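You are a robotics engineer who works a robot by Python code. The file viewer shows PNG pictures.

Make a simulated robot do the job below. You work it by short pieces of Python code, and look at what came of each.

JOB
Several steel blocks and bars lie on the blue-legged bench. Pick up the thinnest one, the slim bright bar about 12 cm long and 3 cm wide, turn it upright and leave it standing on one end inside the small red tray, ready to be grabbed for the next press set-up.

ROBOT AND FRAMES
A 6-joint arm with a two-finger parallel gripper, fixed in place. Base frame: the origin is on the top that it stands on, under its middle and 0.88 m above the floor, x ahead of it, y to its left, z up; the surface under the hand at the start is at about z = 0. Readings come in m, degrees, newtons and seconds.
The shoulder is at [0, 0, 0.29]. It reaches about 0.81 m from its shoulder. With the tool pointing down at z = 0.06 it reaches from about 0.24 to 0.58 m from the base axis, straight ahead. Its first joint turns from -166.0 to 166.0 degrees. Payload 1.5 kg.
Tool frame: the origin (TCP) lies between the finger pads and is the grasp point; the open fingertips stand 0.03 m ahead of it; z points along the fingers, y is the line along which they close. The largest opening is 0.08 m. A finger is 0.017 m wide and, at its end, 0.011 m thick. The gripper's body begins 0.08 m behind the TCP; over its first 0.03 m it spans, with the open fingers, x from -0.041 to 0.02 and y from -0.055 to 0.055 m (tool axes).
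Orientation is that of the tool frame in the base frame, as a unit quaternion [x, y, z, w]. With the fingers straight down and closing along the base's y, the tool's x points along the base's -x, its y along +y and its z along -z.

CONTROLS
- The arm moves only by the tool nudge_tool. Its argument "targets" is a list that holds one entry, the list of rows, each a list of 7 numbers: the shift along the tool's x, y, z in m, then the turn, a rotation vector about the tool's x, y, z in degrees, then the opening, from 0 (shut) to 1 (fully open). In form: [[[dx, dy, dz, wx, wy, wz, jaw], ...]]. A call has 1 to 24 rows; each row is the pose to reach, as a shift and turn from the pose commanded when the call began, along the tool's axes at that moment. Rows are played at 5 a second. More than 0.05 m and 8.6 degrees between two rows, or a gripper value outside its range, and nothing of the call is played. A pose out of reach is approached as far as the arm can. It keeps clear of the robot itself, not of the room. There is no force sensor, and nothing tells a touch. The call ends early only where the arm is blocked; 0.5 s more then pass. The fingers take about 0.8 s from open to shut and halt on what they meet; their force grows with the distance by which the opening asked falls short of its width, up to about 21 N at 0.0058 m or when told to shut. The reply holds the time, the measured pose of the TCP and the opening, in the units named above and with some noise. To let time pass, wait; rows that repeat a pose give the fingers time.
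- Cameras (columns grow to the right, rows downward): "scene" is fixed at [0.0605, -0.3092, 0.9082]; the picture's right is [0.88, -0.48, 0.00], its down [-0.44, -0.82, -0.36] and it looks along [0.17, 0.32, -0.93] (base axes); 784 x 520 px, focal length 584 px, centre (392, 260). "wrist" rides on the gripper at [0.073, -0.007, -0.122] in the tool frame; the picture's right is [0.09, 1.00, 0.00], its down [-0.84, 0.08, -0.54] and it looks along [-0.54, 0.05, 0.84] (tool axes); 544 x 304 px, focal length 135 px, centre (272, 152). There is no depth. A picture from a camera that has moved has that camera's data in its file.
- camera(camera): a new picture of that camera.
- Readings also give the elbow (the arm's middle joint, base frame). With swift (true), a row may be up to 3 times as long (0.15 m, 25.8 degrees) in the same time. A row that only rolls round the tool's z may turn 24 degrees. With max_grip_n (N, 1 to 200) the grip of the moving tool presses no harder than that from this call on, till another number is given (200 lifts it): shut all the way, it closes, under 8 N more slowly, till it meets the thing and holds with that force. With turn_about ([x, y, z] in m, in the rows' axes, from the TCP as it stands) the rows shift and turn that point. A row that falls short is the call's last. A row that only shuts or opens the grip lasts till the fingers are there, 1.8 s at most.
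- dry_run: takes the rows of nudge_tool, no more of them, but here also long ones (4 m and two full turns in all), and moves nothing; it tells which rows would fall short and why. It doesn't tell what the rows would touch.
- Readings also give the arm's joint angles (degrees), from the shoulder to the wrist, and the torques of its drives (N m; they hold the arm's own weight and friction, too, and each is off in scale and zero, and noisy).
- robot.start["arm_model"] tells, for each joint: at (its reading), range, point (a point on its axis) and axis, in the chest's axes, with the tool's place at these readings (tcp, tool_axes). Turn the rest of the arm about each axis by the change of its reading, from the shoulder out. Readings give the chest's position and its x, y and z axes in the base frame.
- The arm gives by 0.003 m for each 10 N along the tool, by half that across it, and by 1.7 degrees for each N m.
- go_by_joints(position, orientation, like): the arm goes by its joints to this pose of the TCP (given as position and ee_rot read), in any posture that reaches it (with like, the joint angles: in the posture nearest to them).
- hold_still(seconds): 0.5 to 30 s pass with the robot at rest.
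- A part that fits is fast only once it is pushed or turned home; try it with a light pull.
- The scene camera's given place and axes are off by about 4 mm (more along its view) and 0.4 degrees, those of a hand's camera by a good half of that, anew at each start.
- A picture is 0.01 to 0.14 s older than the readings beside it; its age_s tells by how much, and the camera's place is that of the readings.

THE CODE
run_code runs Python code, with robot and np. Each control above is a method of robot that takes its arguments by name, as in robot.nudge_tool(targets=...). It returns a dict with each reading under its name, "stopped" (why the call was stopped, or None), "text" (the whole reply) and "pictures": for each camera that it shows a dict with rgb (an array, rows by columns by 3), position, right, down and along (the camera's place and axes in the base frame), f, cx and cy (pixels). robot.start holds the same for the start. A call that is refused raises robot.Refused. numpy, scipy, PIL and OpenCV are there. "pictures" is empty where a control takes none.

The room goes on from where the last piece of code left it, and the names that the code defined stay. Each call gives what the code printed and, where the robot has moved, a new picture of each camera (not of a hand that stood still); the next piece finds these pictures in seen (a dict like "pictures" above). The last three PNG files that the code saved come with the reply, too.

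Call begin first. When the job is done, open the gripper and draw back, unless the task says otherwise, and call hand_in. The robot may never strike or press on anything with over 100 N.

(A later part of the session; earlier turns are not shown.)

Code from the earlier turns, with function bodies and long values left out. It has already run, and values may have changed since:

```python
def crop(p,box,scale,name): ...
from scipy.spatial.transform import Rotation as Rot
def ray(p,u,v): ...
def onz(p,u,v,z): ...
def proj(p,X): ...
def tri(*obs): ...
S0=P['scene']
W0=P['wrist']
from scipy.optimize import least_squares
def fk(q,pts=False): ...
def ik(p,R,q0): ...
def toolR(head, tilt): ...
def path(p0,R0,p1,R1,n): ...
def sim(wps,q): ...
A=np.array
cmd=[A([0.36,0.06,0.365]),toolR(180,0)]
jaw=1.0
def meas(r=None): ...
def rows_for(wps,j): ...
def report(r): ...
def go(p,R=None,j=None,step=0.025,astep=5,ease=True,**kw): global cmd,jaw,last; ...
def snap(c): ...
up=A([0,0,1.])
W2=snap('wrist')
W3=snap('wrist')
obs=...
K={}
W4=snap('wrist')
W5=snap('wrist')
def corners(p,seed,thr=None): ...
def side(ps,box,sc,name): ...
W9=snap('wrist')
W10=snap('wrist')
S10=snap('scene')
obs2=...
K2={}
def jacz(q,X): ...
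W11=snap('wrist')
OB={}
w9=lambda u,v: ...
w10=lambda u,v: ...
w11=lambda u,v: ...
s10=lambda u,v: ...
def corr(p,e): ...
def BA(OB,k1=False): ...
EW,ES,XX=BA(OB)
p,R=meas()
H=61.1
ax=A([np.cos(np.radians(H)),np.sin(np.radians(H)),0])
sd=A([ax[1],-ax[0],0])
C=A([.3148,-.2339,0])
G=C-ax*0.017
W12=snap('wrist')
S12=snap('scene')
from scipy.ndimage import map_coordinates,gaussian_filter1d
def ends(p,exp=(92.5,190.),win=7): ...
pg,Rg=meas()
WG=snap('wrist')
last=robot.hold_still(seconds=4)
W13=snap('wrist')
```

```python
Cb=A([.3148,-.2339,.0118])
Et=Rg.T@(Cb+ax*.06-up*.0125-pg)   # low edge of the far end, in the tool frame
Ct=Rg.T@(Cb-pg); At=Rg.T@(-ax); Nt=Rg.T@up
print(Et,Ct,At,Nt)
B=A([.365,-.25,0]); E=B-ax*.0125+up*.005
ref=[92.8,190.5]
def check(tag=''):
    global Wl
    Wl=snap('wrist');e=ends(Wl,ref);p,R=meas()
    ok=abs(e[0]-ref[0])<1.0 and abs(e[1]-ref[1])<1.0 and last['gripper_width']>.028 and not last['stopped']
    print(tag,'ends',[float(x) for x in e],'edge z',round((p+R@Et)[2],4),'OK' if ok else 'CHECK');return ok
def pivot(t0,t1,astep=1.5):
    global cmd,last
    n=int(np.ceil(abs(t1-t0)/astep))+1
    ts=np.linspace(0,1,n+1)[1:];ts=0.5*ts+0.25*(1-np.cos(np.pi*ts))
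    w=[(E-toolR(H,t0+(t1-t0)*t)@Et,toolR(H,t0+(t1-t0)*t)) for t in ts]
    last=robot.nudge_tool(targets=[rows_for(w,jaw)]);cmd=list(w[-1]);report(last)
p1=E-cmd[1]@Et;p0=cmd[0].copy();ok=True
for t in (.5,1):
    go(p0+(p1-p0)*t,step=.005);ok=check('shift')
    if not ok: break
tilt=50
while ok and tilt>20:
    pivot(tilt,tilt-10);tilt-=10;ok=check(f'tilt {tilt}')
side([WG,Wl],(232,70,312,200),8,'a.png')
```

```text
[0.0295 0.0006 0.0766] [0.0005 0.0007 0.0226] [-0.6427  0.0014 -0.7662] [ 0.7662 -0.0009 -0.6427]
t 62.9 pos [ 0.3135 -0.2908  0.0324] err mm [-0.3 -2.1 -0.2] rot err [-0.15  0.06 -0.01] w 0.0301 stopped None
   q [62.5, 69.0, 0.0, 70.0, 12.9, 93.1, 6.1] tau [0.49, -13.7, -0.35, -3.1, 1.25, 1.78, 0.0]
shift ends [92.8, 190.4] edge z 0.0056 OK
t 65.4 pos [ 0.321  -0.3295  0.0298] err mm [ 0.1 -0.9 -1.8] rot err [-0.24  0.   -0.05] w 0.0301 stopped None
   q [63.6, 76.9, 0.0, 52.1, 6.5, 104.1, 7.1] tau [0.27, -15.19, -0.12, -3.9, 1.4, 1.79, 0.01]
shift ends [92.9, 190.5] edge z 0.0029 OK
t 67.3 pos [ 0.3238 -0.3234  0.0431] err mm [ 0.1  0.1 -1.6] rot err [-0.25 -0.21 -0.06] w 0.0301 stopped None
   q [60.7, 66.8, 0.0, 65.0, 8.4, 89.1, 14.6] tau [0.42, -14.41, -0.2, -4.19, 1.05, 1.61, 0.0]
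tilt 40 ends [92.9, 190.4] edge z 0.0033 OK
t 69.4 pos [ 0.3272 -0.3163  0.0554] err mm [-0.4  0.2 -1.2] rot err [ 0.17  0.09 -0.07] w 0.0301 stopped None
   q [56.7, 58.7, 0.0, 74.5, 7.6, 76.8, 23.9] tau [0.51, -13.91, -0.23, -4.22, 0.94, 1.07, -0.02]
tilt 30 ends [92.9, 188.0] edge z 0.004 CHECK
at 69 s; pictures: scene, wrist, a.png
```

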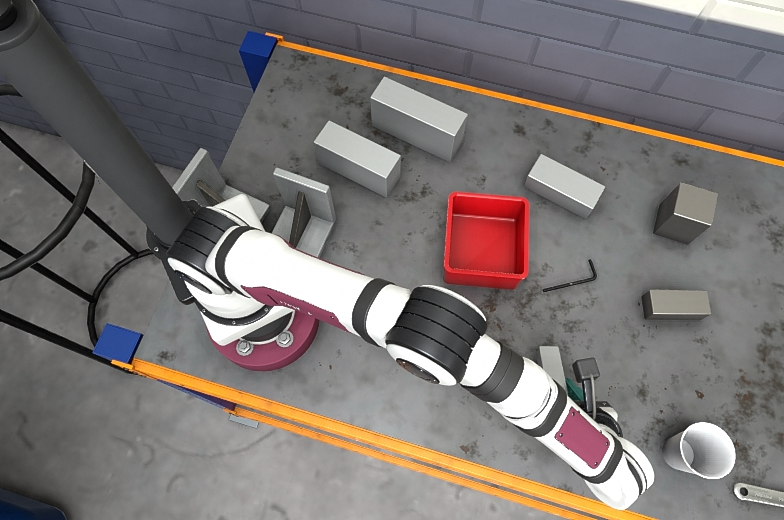

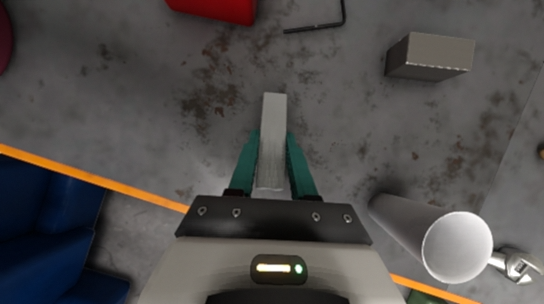

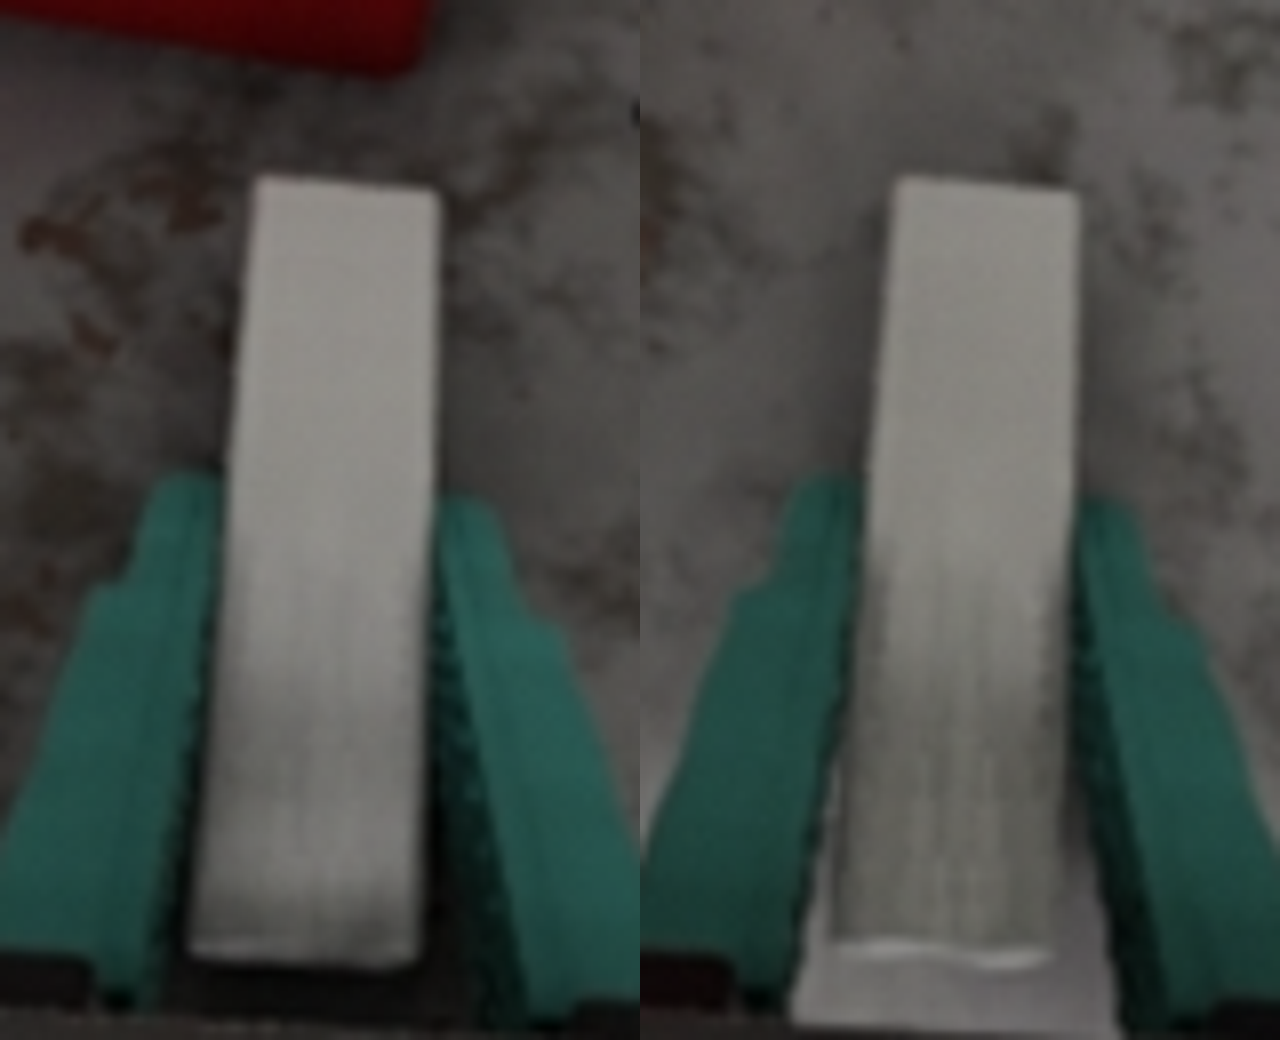

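```python
def check(tag=''):
    global Wl
    Wl=snap('wrist');e=ends(Wl,ref);p,R=meas()
    ok=abs(e[0]-ref[0])<1.0 and last['gripper_width']>.028 and not last['stopped']
    print(tag,'ends',[float(x) for x in e],'edge z',round((p+R@Et)[2],4),'OK' if ok else 'CHECK');return ok
ok=True;Ws=[]
while ok and tilt>-10:
    pivot(tilt,tilt-10);tilt-=10;ok=check(f'tilt {tilt}');Ws.append(Wl)
side([WG]+Ws,(242,80,302,200),5,'a.png')
```

```text
t 71.2 pos [ 0.3335 -0.3076  0.0665] err mm [ 1.1  0.3 -0.4] rot err [ 0.02 -0.03 -0.21] w 0.0301 stopped None
   q [51.8, 51.9, 0.0, 82.2, 4.6, 65.5, 35.1] tau [0.41, -13.8, -0.25, -4.44, 0.57, 0.83, -0.01]
tilt 20 ends [92.9, 188.3] edge z 0.0047 OK
t 73.3 pos [ 0.3365 -0.299   0.075 ] err mm [-1.5 -1.3 -0.3] rot err [-0.13 -0.05 -0.21] w 0.0301 stopped None
   q [46.3, 47.1, 0.0, 87.6, -2.5, 57.0, 48.9] tau [0.2, -12.51, -0.27, -4.98, 0.3, 0.32, -0.07]
tilt 10 ends [92.8, 188.0] edge z 0.0047 OK
t 75.2 pos [ 0.3435 -0.2869  0.0814] err mm [-0.7 -0.4 -0.2] rot err [ 0.17 -0.3  -0.17] w 0.0301 stopped None
   q [40.1, 43.9, 0.0, 91.7, -13.1, 51.6, 65.1] tau [0.27, -13.0, -0.43, -4.97, 0.09, 0.09, -0.05]
tilt 0 ends [92.9, 188.1] edge z 0.005 OK
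t 77.1 pos [ 0.3509 -0.2757  0.0856] err mm [ 0.1 -1.2  0.1] rot err [ 0.1  -0.36 -0.18] w 0.0301 stopped None
   q [33.3, 42.8, 0.0, 93.7, -27.4, 50.4, 82.8] tau [0.56, -13.19, -0.48, -4.88, -0.2, 0.04, -0.05]
tilt -10 ends [92.8, 187.7] edge z 0.0052 OK
at 77 s; pictures: scene, wrist, a.png
```

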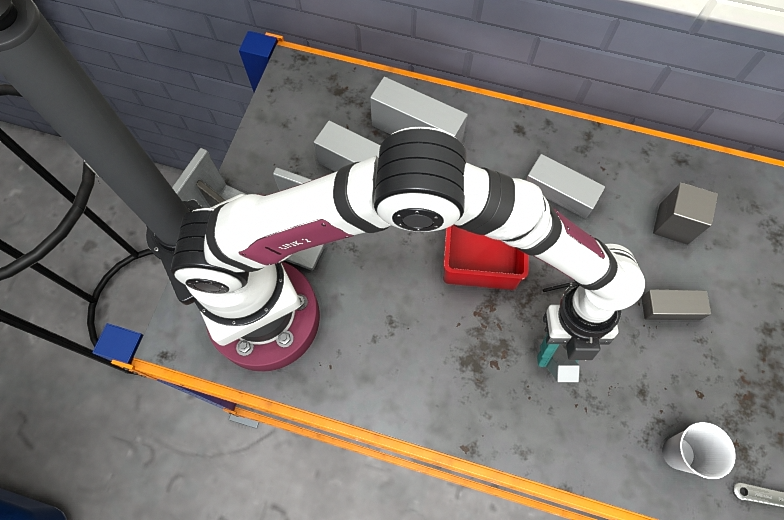

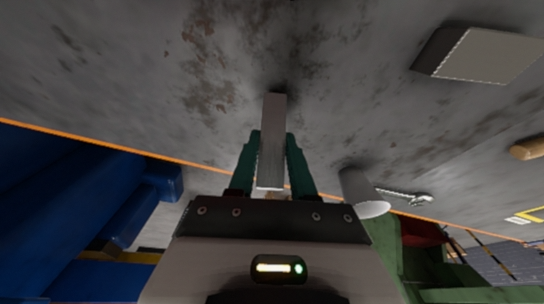

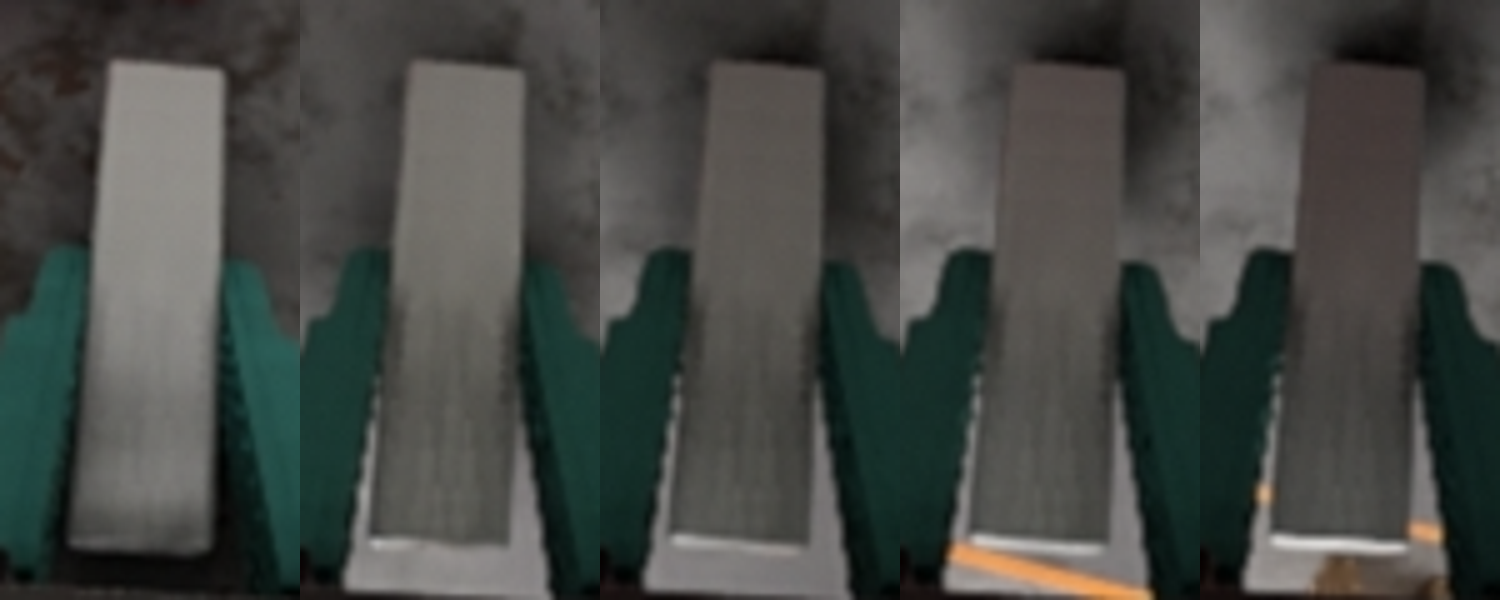

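```python
ok=True;Ws=[]
while ok and tilt>-40:
    pivot(tilt,tilt-10);tilt-=10;ok=check(f'tilt {tilt}');Ws.append(Wl)
last=robot.hold_still(seconds=1);report(last)
p,R=meas();print('bar axis',R@At,'centre',p+R@Ct)
side([WG]+Ws,(242,80,302,200),5,'a.png')
S14=snap('scene');crop(S14,(480,230,680,410),5,'b.png')
```

```text
t 79.2 pos [ 0.3561 -0.2627  0.086 ] err mm [-1.6 -0.7 -1. ] rot err [-0.06 -0.13 -0.19] w 0.0301 stopped None
   q [26.4, 43.8, 0.0, 94.1, -42.2, 54.1, 98.5] tau [0.7, -13.41, -0.38, -4.43, -0.6, 0.04, 0.01]
tilt -20 ends [92.9, 187.7] edge z 0.004 OK
t 81.1 pos [ 0.363  -0.2512  0.086 ] err mm [-1.6 -1.7 -0.1] rot err [ 0.05 -0.29 -0.27] w 0.0301 stopped None
   q [20.1, 46.8, 0.0, 92.7, -54.8, 61.2, 109.7] tau [0.02, -12.92, -0.44, -4.31, -0.83, 0.39, 0.01]
tilt -30 ends [93.0, 187.8] edge z 0.0049 OK
t 83.2 pos [ 0.371  -0.2374  0.0827] err mm [-0.3 -0.   0.1] rot err [-0.02 -0.12 -0.18] w 0.0301 stopped None
   q [14.2, 51.6, 0.0, 89.0, -65.1, 71.4, 115.7] tau [0.44, -12.88, -0.57, -4.16, -1.03, 0.67, 0.03]
tilt -40 ends [93.0, 188.1] edge z 0.0051 OK
t 84.2 pos [ 0.3709 -0.2375  0.0827] err mm [-0.4 -0.1  0.1] rot err [-0.02 -0.12 -0.18] w 0.0301 stopped None
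   q [14.2, 51.6, 0.0, 89.0, -65.1, 71.4, 115.7] tau [0.41, -13.11, -0.23, -3.91, -1.0, 0.67, -0.06]
bar axis [-0.0007 -0.0001  1.    ] centre [ 0.3647 -0.2502  0.0651]
at 84 s; pictures: scene, wrist, a.png, b.png
```

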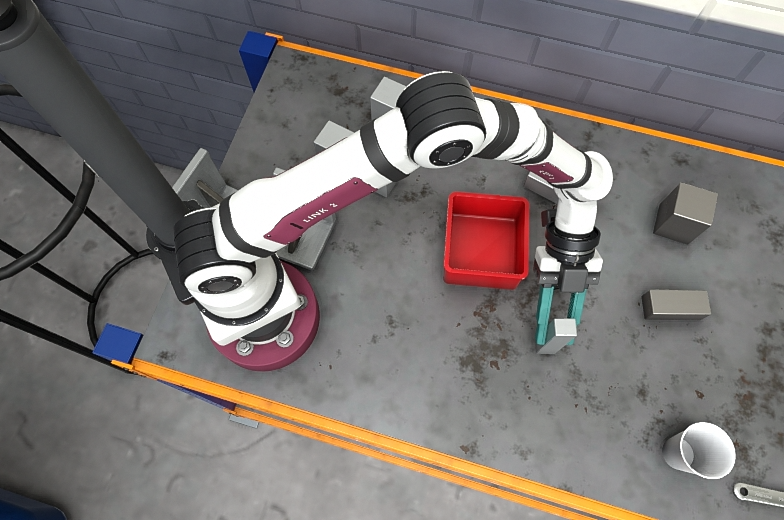

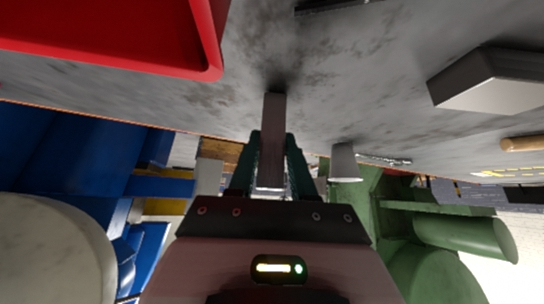

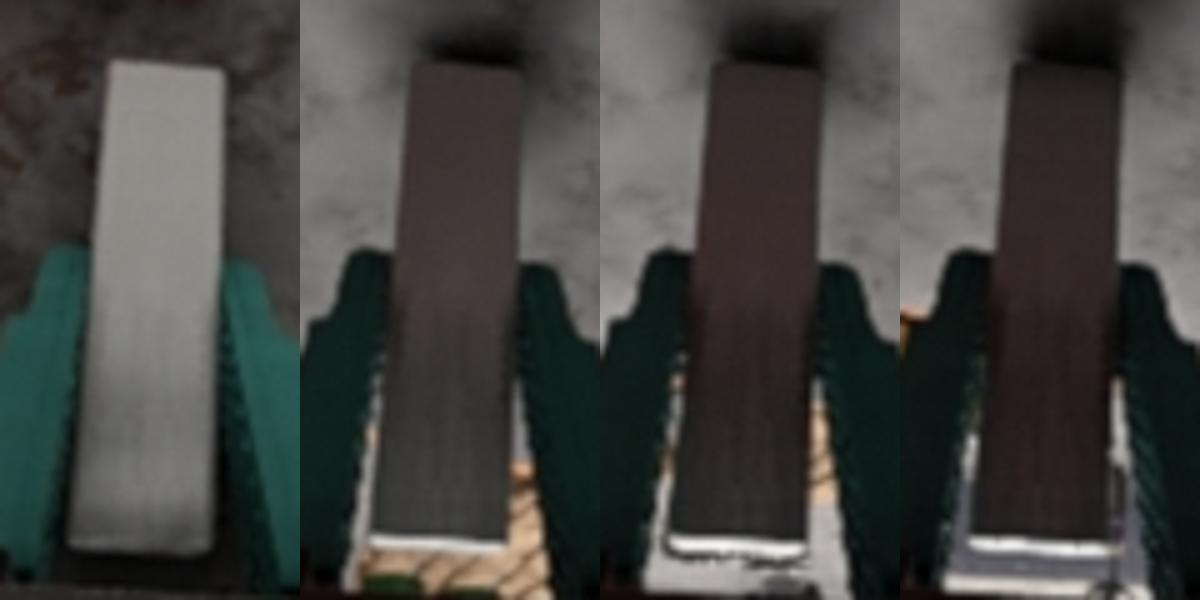

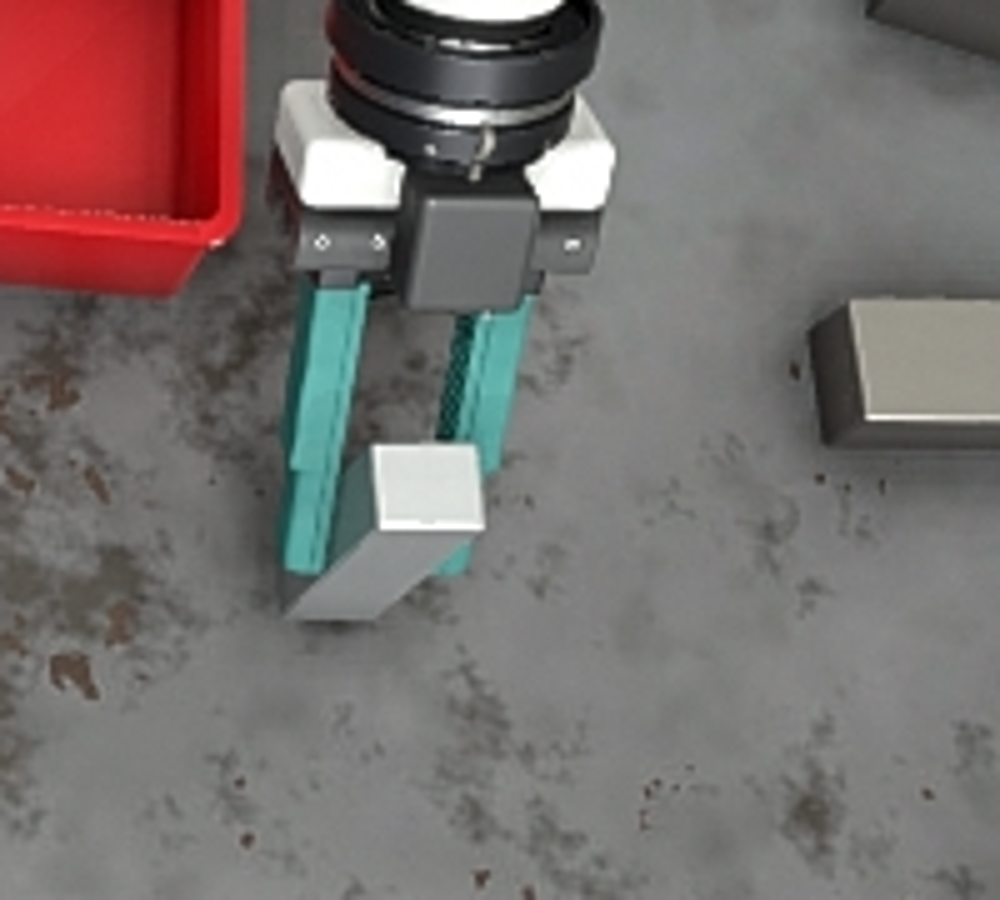

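```python
def load(n=4):
    # mean torques over a few readings
    return np.mean([robot.camera(camera='wrist')['joint torques'] for _ in range(n)],0)
p,R=meas();J=jacz(last['joint angles'],p+R@Ct);print(J)
t0=load();print(t0)
sig=A([1,.3,1,.2,.06,.06,1])
def force(t): # upward force from the support, N
    w=J/sig**2;w[[0,2,6]]=0
    return -float((t-t0)@w/(J@w))
for i in range(8):
    go(cmd[0]-up*(.002 if i==0 else .001),step=.002)
    F=force(load());p,R=meas();print('   foot z',round((p+R@Et)[2],4),'support N',round(F,1))
    if F>5: break
check()
```

```text
[-0.0002 -0.4151 -0.0002 -0.1613 -0.0974  0.0586  0.    ]
Traceback (most recent call last):
  File "code22", line 6, in <module>
    t0=load();print(t0)
  File "code22", line 4, in load
    return np.mean([robot.camera(camera='wrist')['joint torques'] for _ in range(n)],0)
                    ~~~~~~~~~~~~~~~~~~~~~~~~~~~~^^^^^^^^^^^^^^^^^
KeyError: 'joint torques'
at 84 s; pictures: none, as the robot has not moved
```

```python
def load(n=2):
    global last
    o=[]
    for _ in range(n):
        last=robot.hold_still(seconds=.5);o.append(last['joint torques'])
    return np.mean(o,0)
t0=load(3);print(t0)
sig=A([1,.3,1,.2,.06,.06,1])
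def force(t): # upward force from the support, N
    w=J/sig**2;w[[0,2,6]]=0
    return -float((t-t0)@w/(J@w))
for i in range(8):
    go(cmd[0]-up*(.002 if i==0 else .001),step=.002)
    F=force(load());p,R=meas();print('   foot z',round((p+R@Et)[2],4),'support N',round(F,1))
    if F>5: break
check()
```

```text
[  0.2267 -12.9467  -0.4067  -3.94    -0.9867   0.6533  -0.0133]
t 86.3 pos [ 0.3708 -0.2379  0.0803] err mm [-0.5 -0.5 -0.3] rot err [-0.02 -0.12 -0.18] w 0.0301 stopped None
   q [14.3, 51.8, 0.0, 89.1, -65.1, 71.1, 115.9] tau [0.42, -12.97, -0.29, -3.89, -1.0, 0.64, 0.02]
   foot z 0.0028 support N -0.3
t 87.7 pos [ 0.3699 -0.2373  0.0806] err mm [-1.4  0.1  1. ] rot err [-0.02 -0.12 -0.18] w 0.0301 stopped None
   q [14.2, 52.0, 0.0, 89.0, -65.1, 71.1, 116.0] tau [0.04, -12.9, -0.38, -4.21, -1.04, 0.7, 0.0]
   foot z 0.0021 support N -0.1
t 89.4 pos [ 0.3699 -0.2385  0.0785] err mm [-1.4 -1.1 -0.1] rot err [-0.02 -0.12 -0.18] w 0.0301 stopped None
   q [14.3, 52.2, 0.0, 89.0, -65.2, 70.9, 116.2] tau [0.27, -12.86, -0.19, -3.8, -1.0, 0.65, -0.02]
   foot z 0.0011 support N -0.1
t 90.7 pos [ 0.3697 -0.2387  0.0773] err mm [-1.6 -1.3 -0.3] rot err [-0.02 -0.12 -0.18] w 0.0301 stopped None
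   q [14.3, 52.2, 0.0, 89.0, -65.2, 70.8, 116.3] tau [0.44, -12.72, -0.28, -3.96, -1.0, 0.64, -0.01]
   foot z -0.0003 support N -0.3
t 92.3 pos [ 0.3713 -0.2393  0.0767] err mm [-0.  -1.9  0.1] rot err [-0.02 -0.12 -0.18] w 0.0301 stopped None
   q [14.2, 52.5, 0.0, 88.5, -65.1, 71.1, 116.1] tau [0.22, -12.61, -0.19, -3.64, -0.97, 0.41, 0.02]
   foot z -0.0009 support N 1.3
t 93.7 pos [ 0.3713 -0.2394  0.0767] err mm [-0.  -2.   1.1] rot err [ 0.14 -0.19 -0.25] w 0.0301 stopped None
   q [14.3, 52.5, 0.0, 88.6, -65.1, 71.0, 116.1] tau [0.15, -10.06, -0.19, -3.43, -0.64, 0.31, 0.0]
   foot z -0.0009 support N 6.4
 ends [93.4, 188.1] edge z -0.0009 OK
at 95 s; pictures: scene, wrist
```

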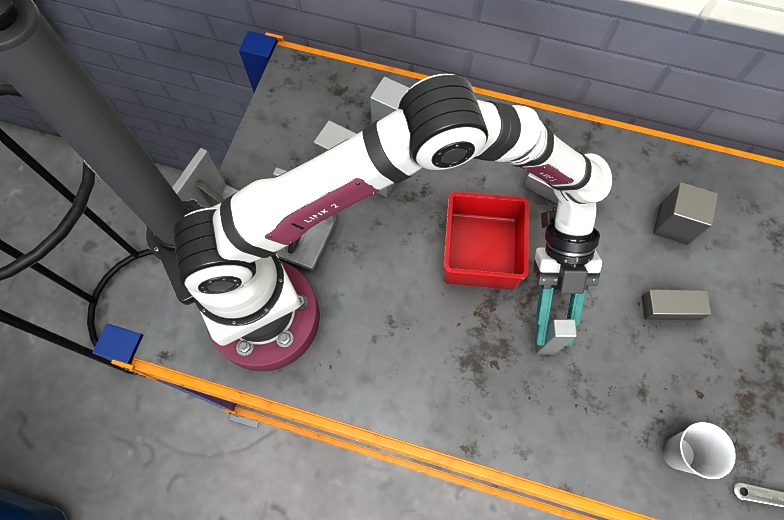

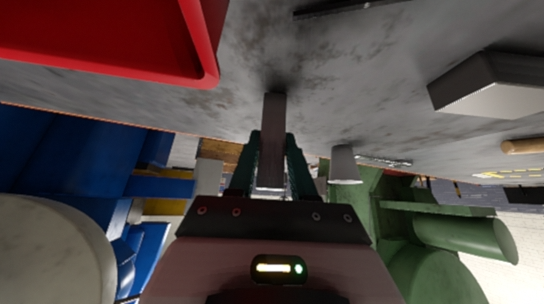

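```python
p,R=meas();B=p+R@Ct;print('bar centre',B)
go(cmd[0],j=.43)
go(cmd[0],j=.85)
last=robot.hold_still(seconds=1);report(last)
S15=snap('scene');W15=snap('wrist');crop(S15,(520,290,610,380),10,'a.png');crop(W15,(212,70,332,210),7,'b.png')
```

```text
bar centre [ 0.3651 -0.2519  0.0591]
t 95.5 pos [ 0.3732 -0.2379  0.0755] err mm [ 1.9 -0.5 -0.1] rot err [-0.   -0.15 -0.23] w 0.0348 stopped None
   q [14.2, 52.7, 0.0, 88.5, -65.2, 71.0, 116.3] tau [0.31, -10.3, -0.48, -2.99, -0.35, 0.26, 0.01]
t 96.3 pos [ 0.3732 -0.2379  0.0754] err mm [ 1.9 -0.5 -0.2] rot err [-0.   -0.15 -0.23] w 0.0679 stopped None
   q [14.2, 52.7, 0.0, 88.5, -65.2, 71.0, 116.3] tau [0.24, -10.33, -0.28, -3.06, -0.3, 0.24, -0.02]
t 97.3 pos [ 0.3732 -0.2379  0.0754] err mm [ 1.9 -0.5 -0.2] rot err [-0.   -0.15 -0.23] w 0.0679 stopped None
   q [14.2, 52.7, 0.0, 88.5, -65.2, 71.0, 116.3] tau [0.24, -10.39, -0.3, -2.89, -0.34, 0.23, -0.03]
at 97 s; pictures: scene, wrist, a.png, b.png
```

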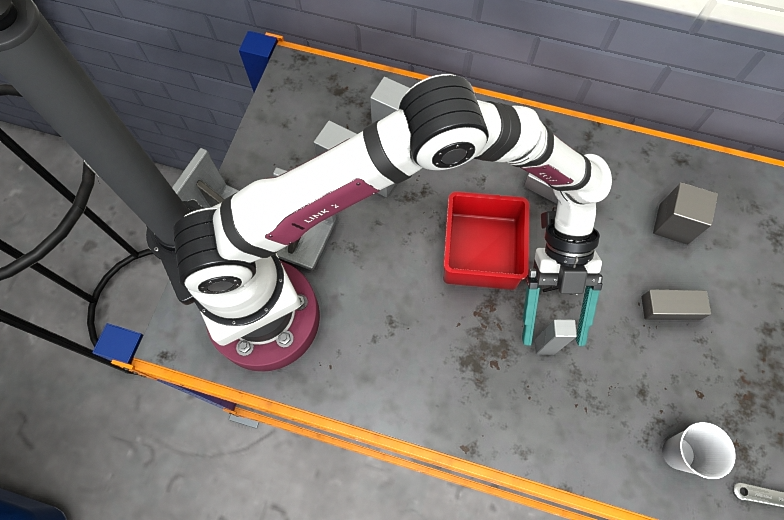

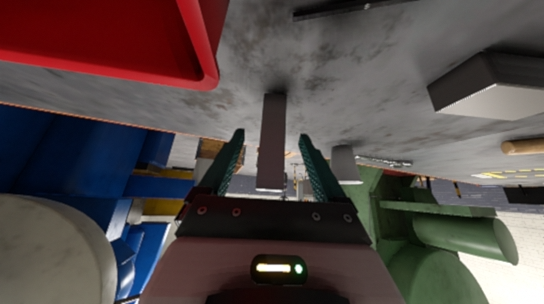

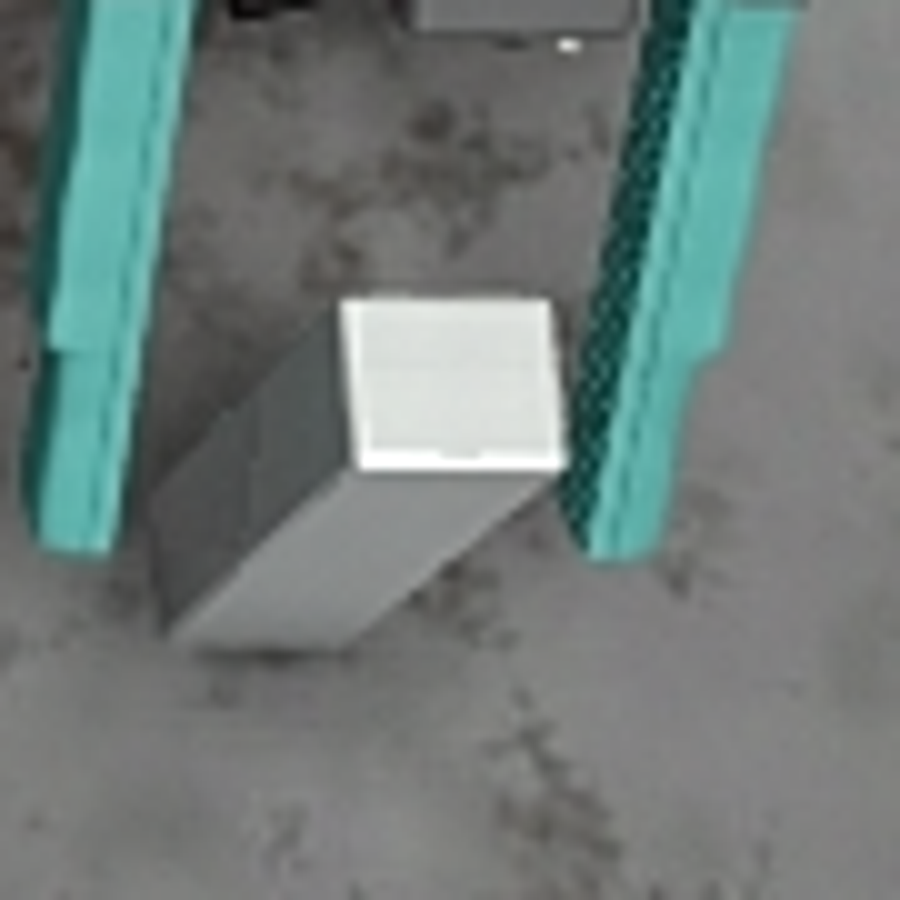

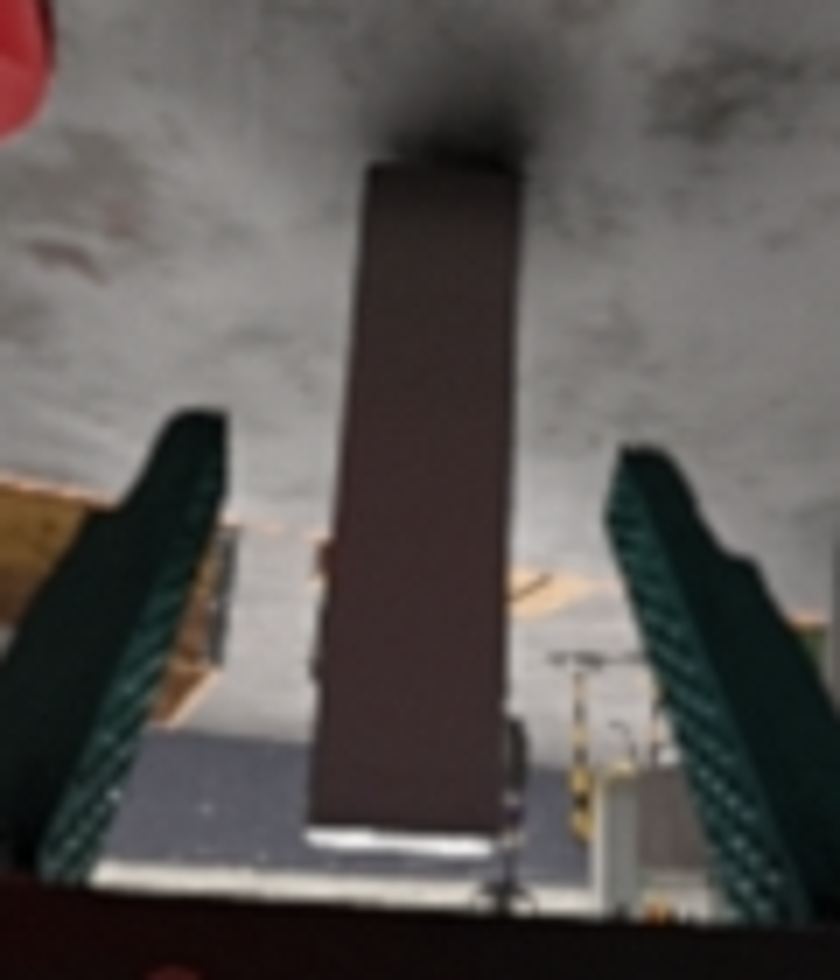

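```python
top=[(520+u/10,290+v/10) for u,v in ((340,298),(549,299),(567,469),(358,470))]
cc=A([onz(corr(S15,ES),*q,.119) for q in top]);print(cc.mean(0),np.linalg.norm(cc-np.roll(cc,1,0),axis=1))
Bxy=A([.3650,-.2518,0])
go(Bxy+up*.09+ax*.008,toolR(H,-25),j=.9,step=.008,astep=2.5)
go(Bxy+up*.084,toolR(H,0),step=.008,astep=2.5)
last=robot.hold_still(seconds=.5);report(last)
W16=snap('wrist');S16=snap('scene');crop(W16,(192,60,352,220),7,'a.png');crop(S16,(430,170,550,300),8,'b.png');crop(W11,(200,0,320,100),9,'c.png')
p,R=meas()
for sx in (-1,1):
    for z in (0,.119): print((proj(corr(W16,EW),Bxy+ax*.0125+sd*.015*sx+up*z)-[192,60])*7)
```

```text
[ 0.3655 -0.2505  0.119 ] [0.0244 0.0291 0.0241 0.0288]
t 99.2 pos [ 0.3681 -0.2464  0.09  ] err mm [-0.8 -1.6  0. ] rot err [ 0.   -0.19  0.1 ] w 0.0721 stopped None
   q [21.5, 45.1, 0.0, 92.3, -48.6, 59.4, 104.3] tau [0.47, -10.06, -0.28, -3.01, -0.17, 0.05, -0.05]
t 102.3 pos [ 0.3654 -0.2554  0.0845] err mm [ 0.4 -3.6  0.5] rot err [ 0.16 -0.04 -0.02] w 0.0721 stopped None
   q [34.9, 43.2, 0.0, 92.6, -13.4, 51.5, 70.4] tau [0.12, -9.53, -0.27, -3.53, 0.02, 0.1, 0.06]
t 102.8 pos [ 0.3653 -0.2554  0.0845] err mm [ 0.3 -3.6  0.5] rot err [ 0.16 -0.04 -0.02] w 0.0721 stopped None
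   q [34.9, 43.2, 0.0, 92.6, -13.4, 51.5, 70.3] tau [0.5, -9.93, -0.08, -2.9, 0.0, 0.02, -0.01]
[489.6058 363.6421]
[430.3617 661.4705]
[623.5609 376.1057]
[685.8819 680.7295]
at 103 s; pictures: scene, wrist, a.png, b.png, c.png
```

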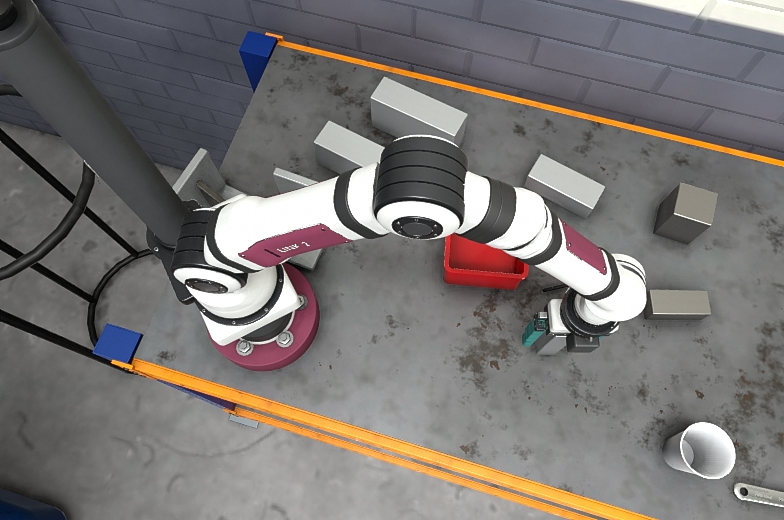

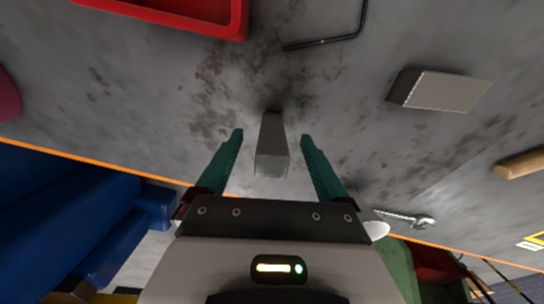

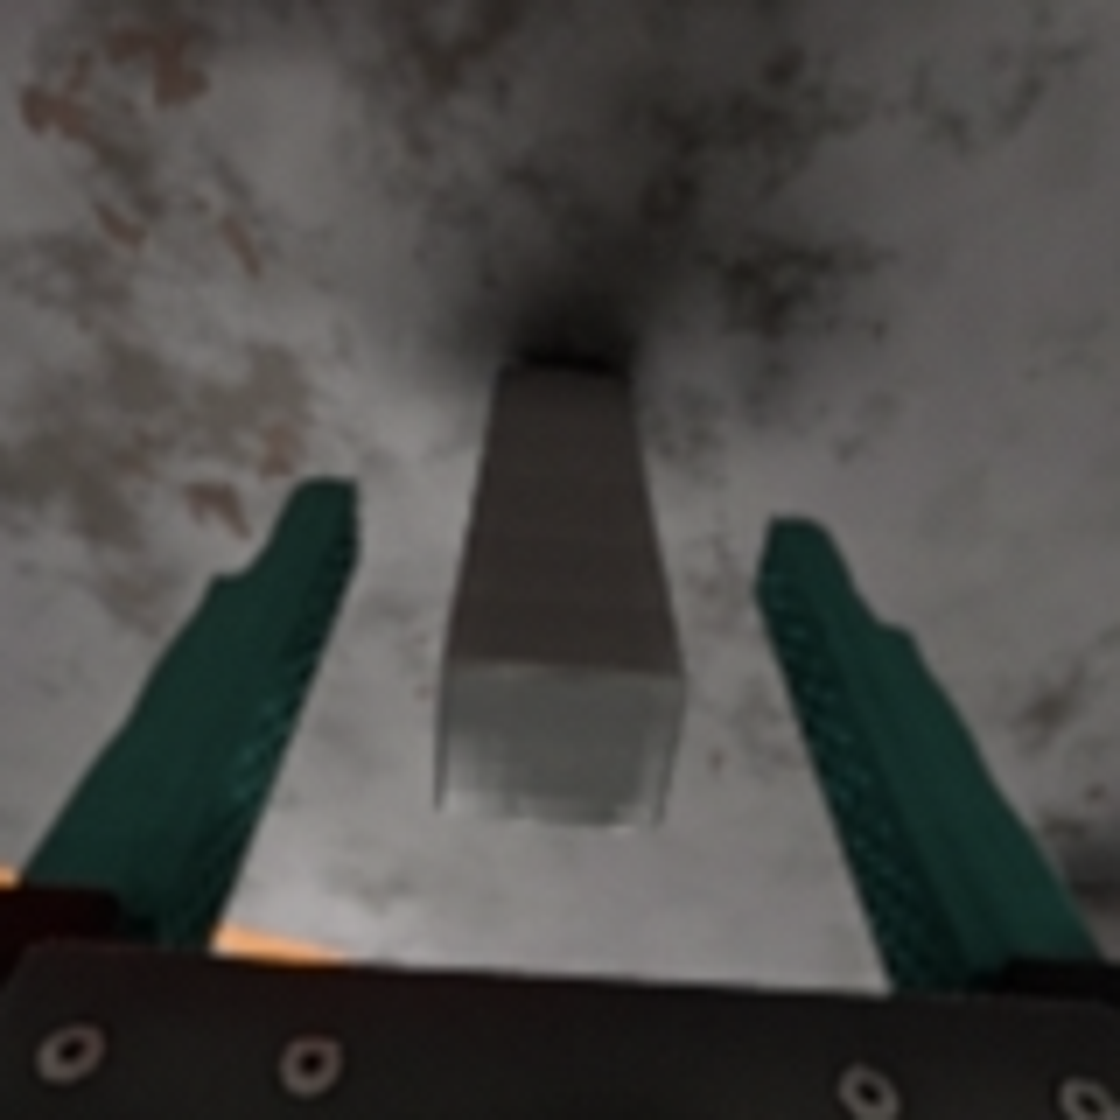

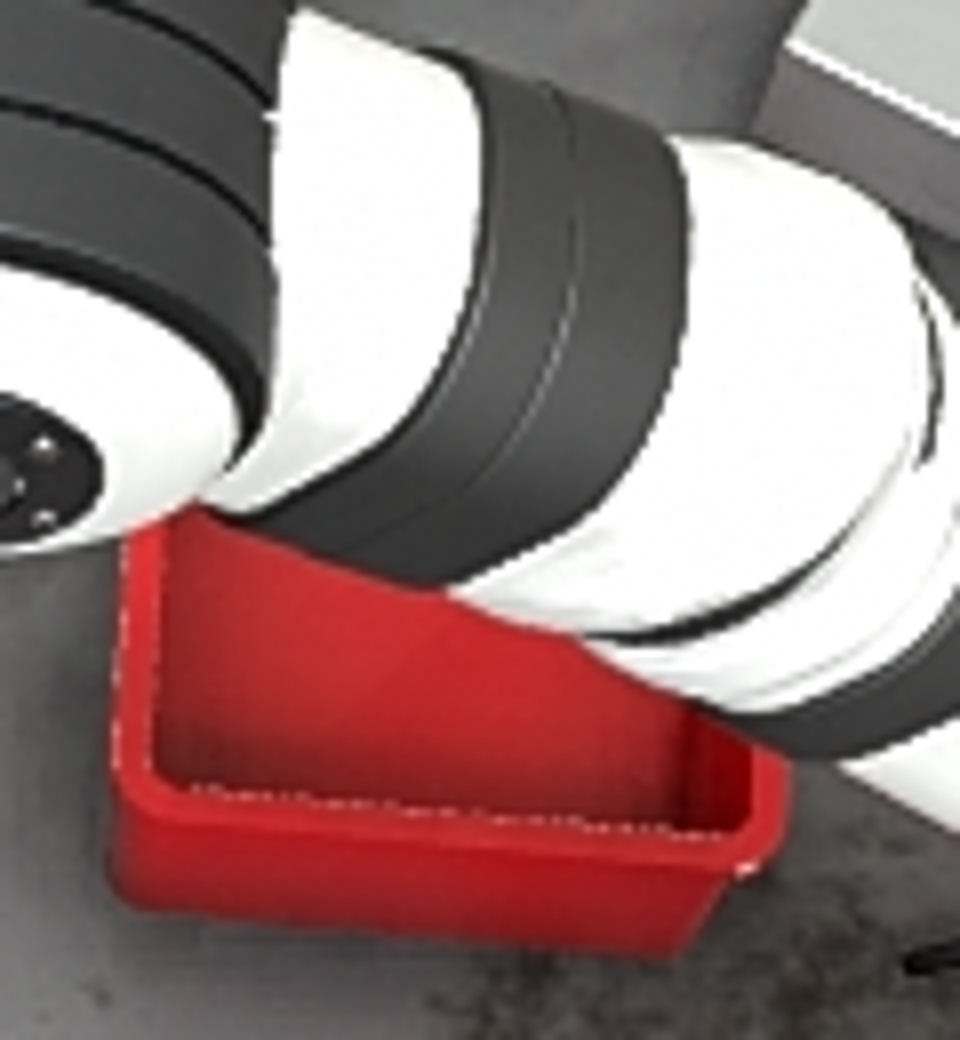

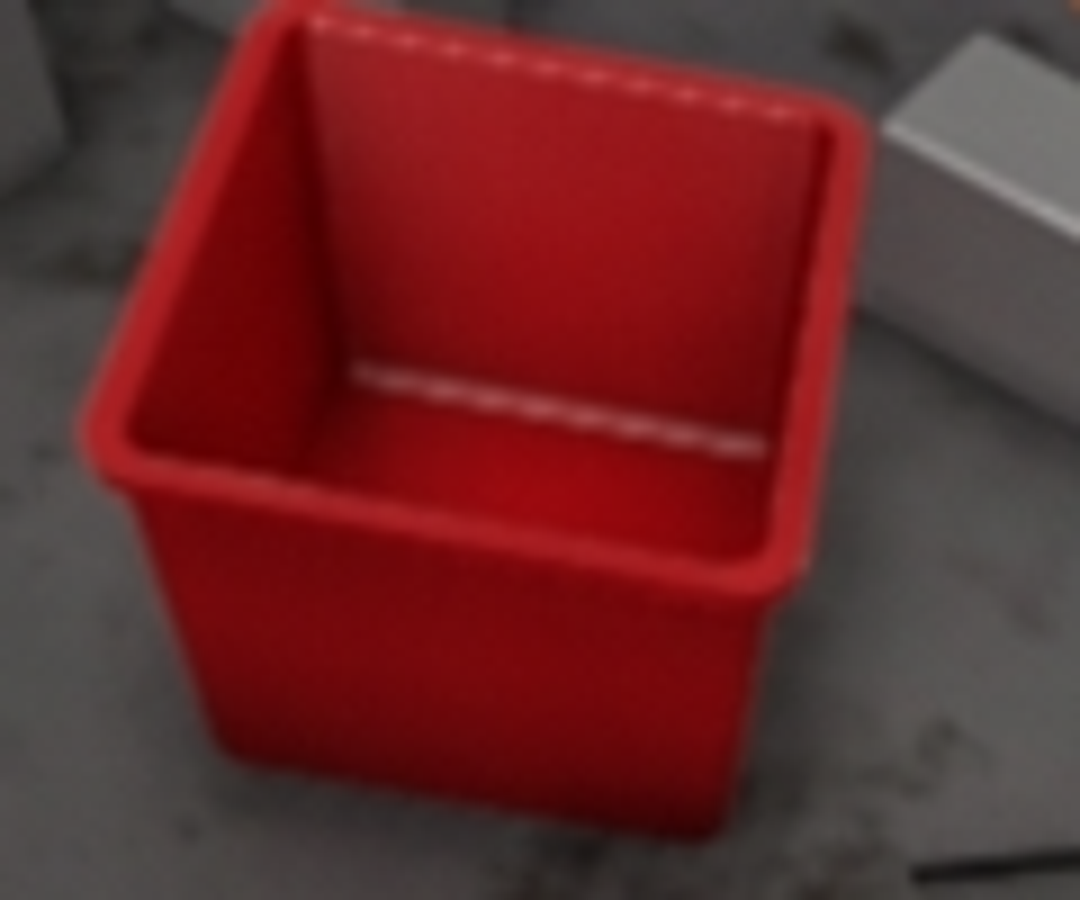

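```python
Sc=corr(S0,ES);Wc=corr(W11,EW)
rim=[]
for a,b in zip(((166,328),(525,356),(518,722),(146,688)),((298,20),(835,122),(765,565),(125,440))):
    X,e=tri((Sc,420+a[0]/5,130+a[1]/5),(Wc,200+b[0]/9,b[1]/9));rim.append(X);print(X,e)
rim=A(rim);T=rim.mean(0);print('tray',T,np.linalg.norm(rim-np.roll(rim,1,0),axis=1),np.degrees(np.arctan2(*(rim[0]+rim[1]-rim[2]-rim[3])[1::-1])))
print('floor fillet',tri((Sc,420+472/5,130+450/5),(Wc,200+765/9,447/9)))
go(cmd[0]+A([0,.002,0]),j=.6,step=.002)
last=robot.hold_still(seconds=1.5);report(last)
p,R=meas();print('bar in tool',R.T@(A([.3653,-.2512,.084])-p))
W17=snap('wrist');crop(W17,(192,60,352,220),7,'a.png')
```

```text
[0.3527 0.0212 0.066 ] [array([ 0.5, -0.3]), array([-0.5,  0.2])]
[ 0.4469 -0.0427  0.0673] [array([-0.2,  0. ]), array([ 0.2, -0.1])]
[ 0.3774 -0.1463  0.0674] [array([ 0.1, -0. ]), array([-0.1, -0. ])]
[ 0.2836 -0.0825  0.0676] [array([ 0.3, -0.2]), array([-0.3,  0.2])]
tray [ 0.3651 -0.0626  0.067 ] [0.1246 0.1138 0.1247 0.1135] 56.2276688017162
floor fillet (array([ 0.4414, -0.0439,  0.0031]), [array([ 0.1, -0. ]), array([-0.1, -0. ])])
t 103.4 pos [ 0.3636 -0.2501  0.085 ] err mm [-1.4 -0.3  1. ] rot err [ 0.16 -0.04 -0.02] w 0.0479 stopped None
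   q [34.7, 42.8, 0.0, 93.0, -13.4, 51.4, 70.6] tau [0.25, -10.03, -0.38, -2.96, 0.07, -0.05, 0.03]
t 104.9 pos [ 0.3636 -0.2502  0.0849] err mm [-1.4 -0.4  0.9] rot err [ 0.16 -0.04 -0.02] w 0.0479 stopped None
   q [34.7, 42.9, 0.0, 93.0, -13.4, 51.5, 70.6] tau [0.18, -9.53, -0.44, -3.34, 0.01, 0.04, 0.01]
bar in tool [-0.0001  0.002   0.0009]
at 105 s; pictures: scene, wrist, a.png
```

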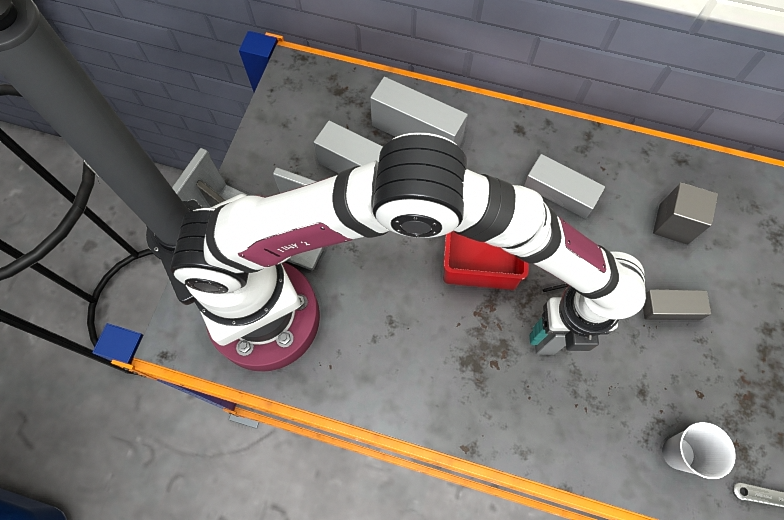

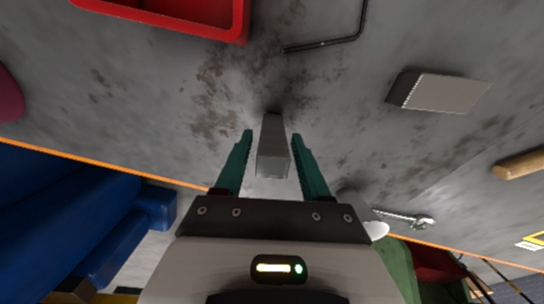

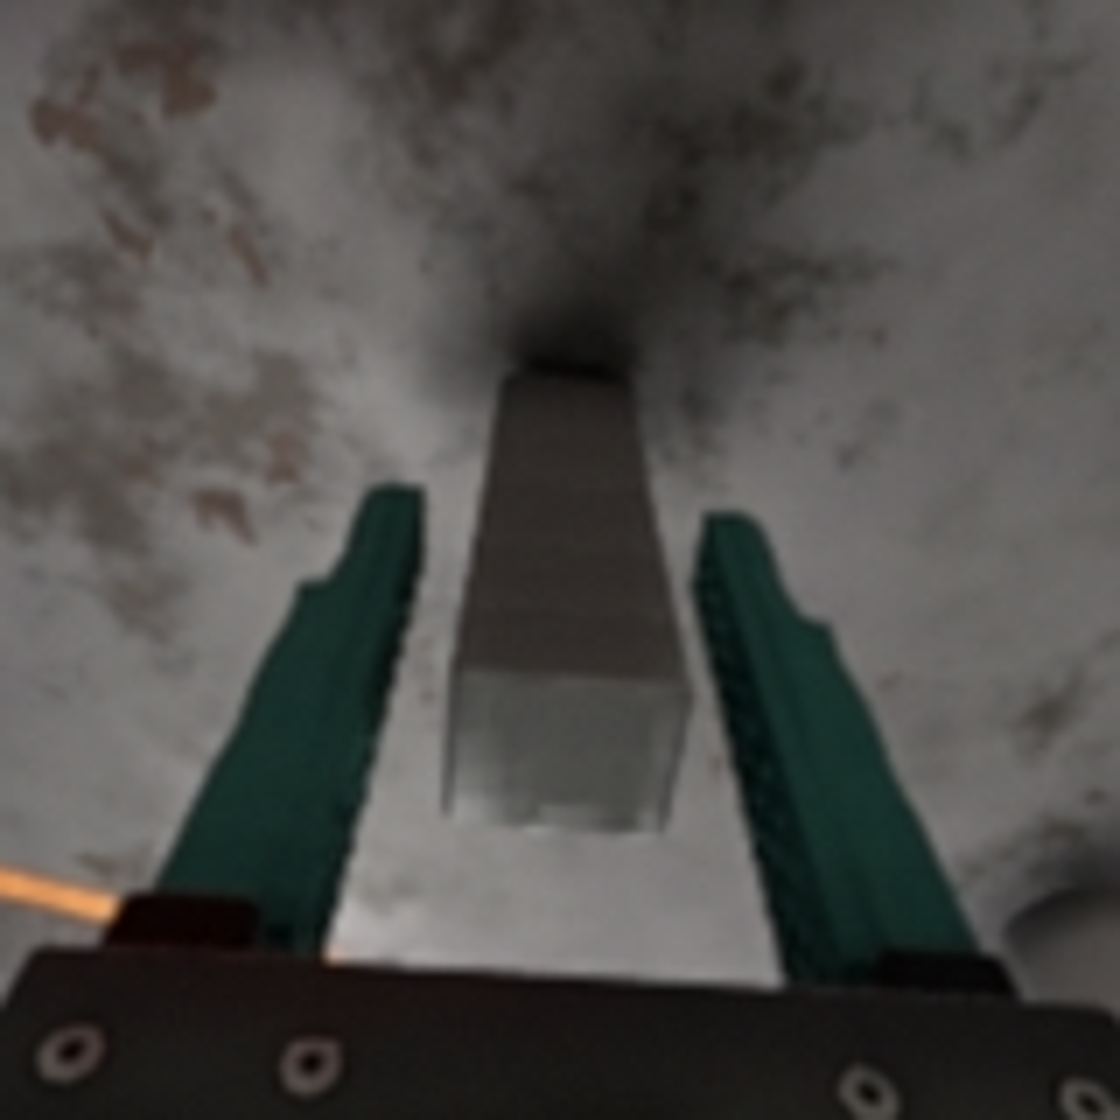

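```python
go(cmd[0]+sd*.0012-up*.002,step=.002)
go(cmd[0],j=.46)
go(cmd[0],j=0.0)
last=robot.hold_still(seconds=.6);report(last)
pg2,Rg2=meas();WG2=snap('wrist');tfree=load(2);print(tfree)
go(cmd[0]+up*.008,step=.002)
last=robot.hold_still(seconds=2);report(last)
W18=snap('wrist');side([WG2,W18],(232,90,312,200),8,'a.png')
print(ends(WG2,(113.5,156.5),4),ends(W18,(113.5,156.5),4))
```

```text
t 105.7 pos [ 0.3656 -0.2506  0.0823] err mm [-0.5 -0.2  0.3] rot err [ 0.16 -0.04 -0.02] w 0.0479 stopped None
   q [34.5, 43.3, 0.0, 92.7, -13.4, 51.2, 70.8] tau [0.01, -9.65, -0.23, -2.99, 0.06, -0.08, 0.0]
t 106.3 pos [ 0.3656 -0.2505  0.0822] err mm [-0.5 -0.1  0.2] rot err [ 0.16 -0.04 -0.02] w 0.0367 stopped None
   q [34.5, 43.3, 0.0, 92.7, -13.3, 51.2, 70.8] tau [0.27, -9.76, -0.4, -3.34, 0.01, 0.01, -0.03]
t 106.9 pos [ 0.3655 -0.2505  0.0822] err mm [-0.6 -0.1  0.2] rot err [ 0.16 -0.04 -0.17] w 0.03 stopped None
   q [34.5, 43.3, 0.0, 92.8, -13.3, 51.2, 70.9] tau [0.09, -9.69, -0.45, -3.17, 0.08, -0.08, 0.01]
t 107.5 pos [ 0.3655 -0.2505  0.0822] err mm [-0.6 -0.1  0.2] rot err [ 0.16 -0.04 -0.17] w 0.03 stopped None
   q [34.5, 43.3, 0.0, 92.8, -13.3, 51.2, 70.9] tau [0.37, -9.86, -0.32, -3.58, 0.08, -0.01, -0.08]
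[ 0.135 -9.63  -0.23  -3.26   0.07  -0.045 -0.02 ]
t 110.2 pos [ 0.3652 -0.2506  0.0904] err mm [-0.9 -0.2  0.4] rot err [ 0.16 -0.04 -0.02] w 0.03 stopped None
   q [34.5, 42.2, 0.0, 92.6, -13.8, 52.7, 70.4] tau [0.39, -12.21, -0.39, -5.09, 0.05, 0.01, -0.02]
t 112.2 pos [ 0.3652 -0.2506  0.0901] err mm [-0.9 -0.2  0.1] rot err [ 0.16 -0.04 -0.02] w 0.03 stopped None
   q [34.5, 42.3, 0.0, 92.6, -13.8, 52.7, 70.4] tau [0.28, -12.55, -0.43, -4.81, 0.04, 0.07, 0.0]
[np.float64(115.3), np.float64(159.3)] [np.float64(115.2), np.float64(159.3)]
at 112 s; pictures: scene, wrist, a.png
```

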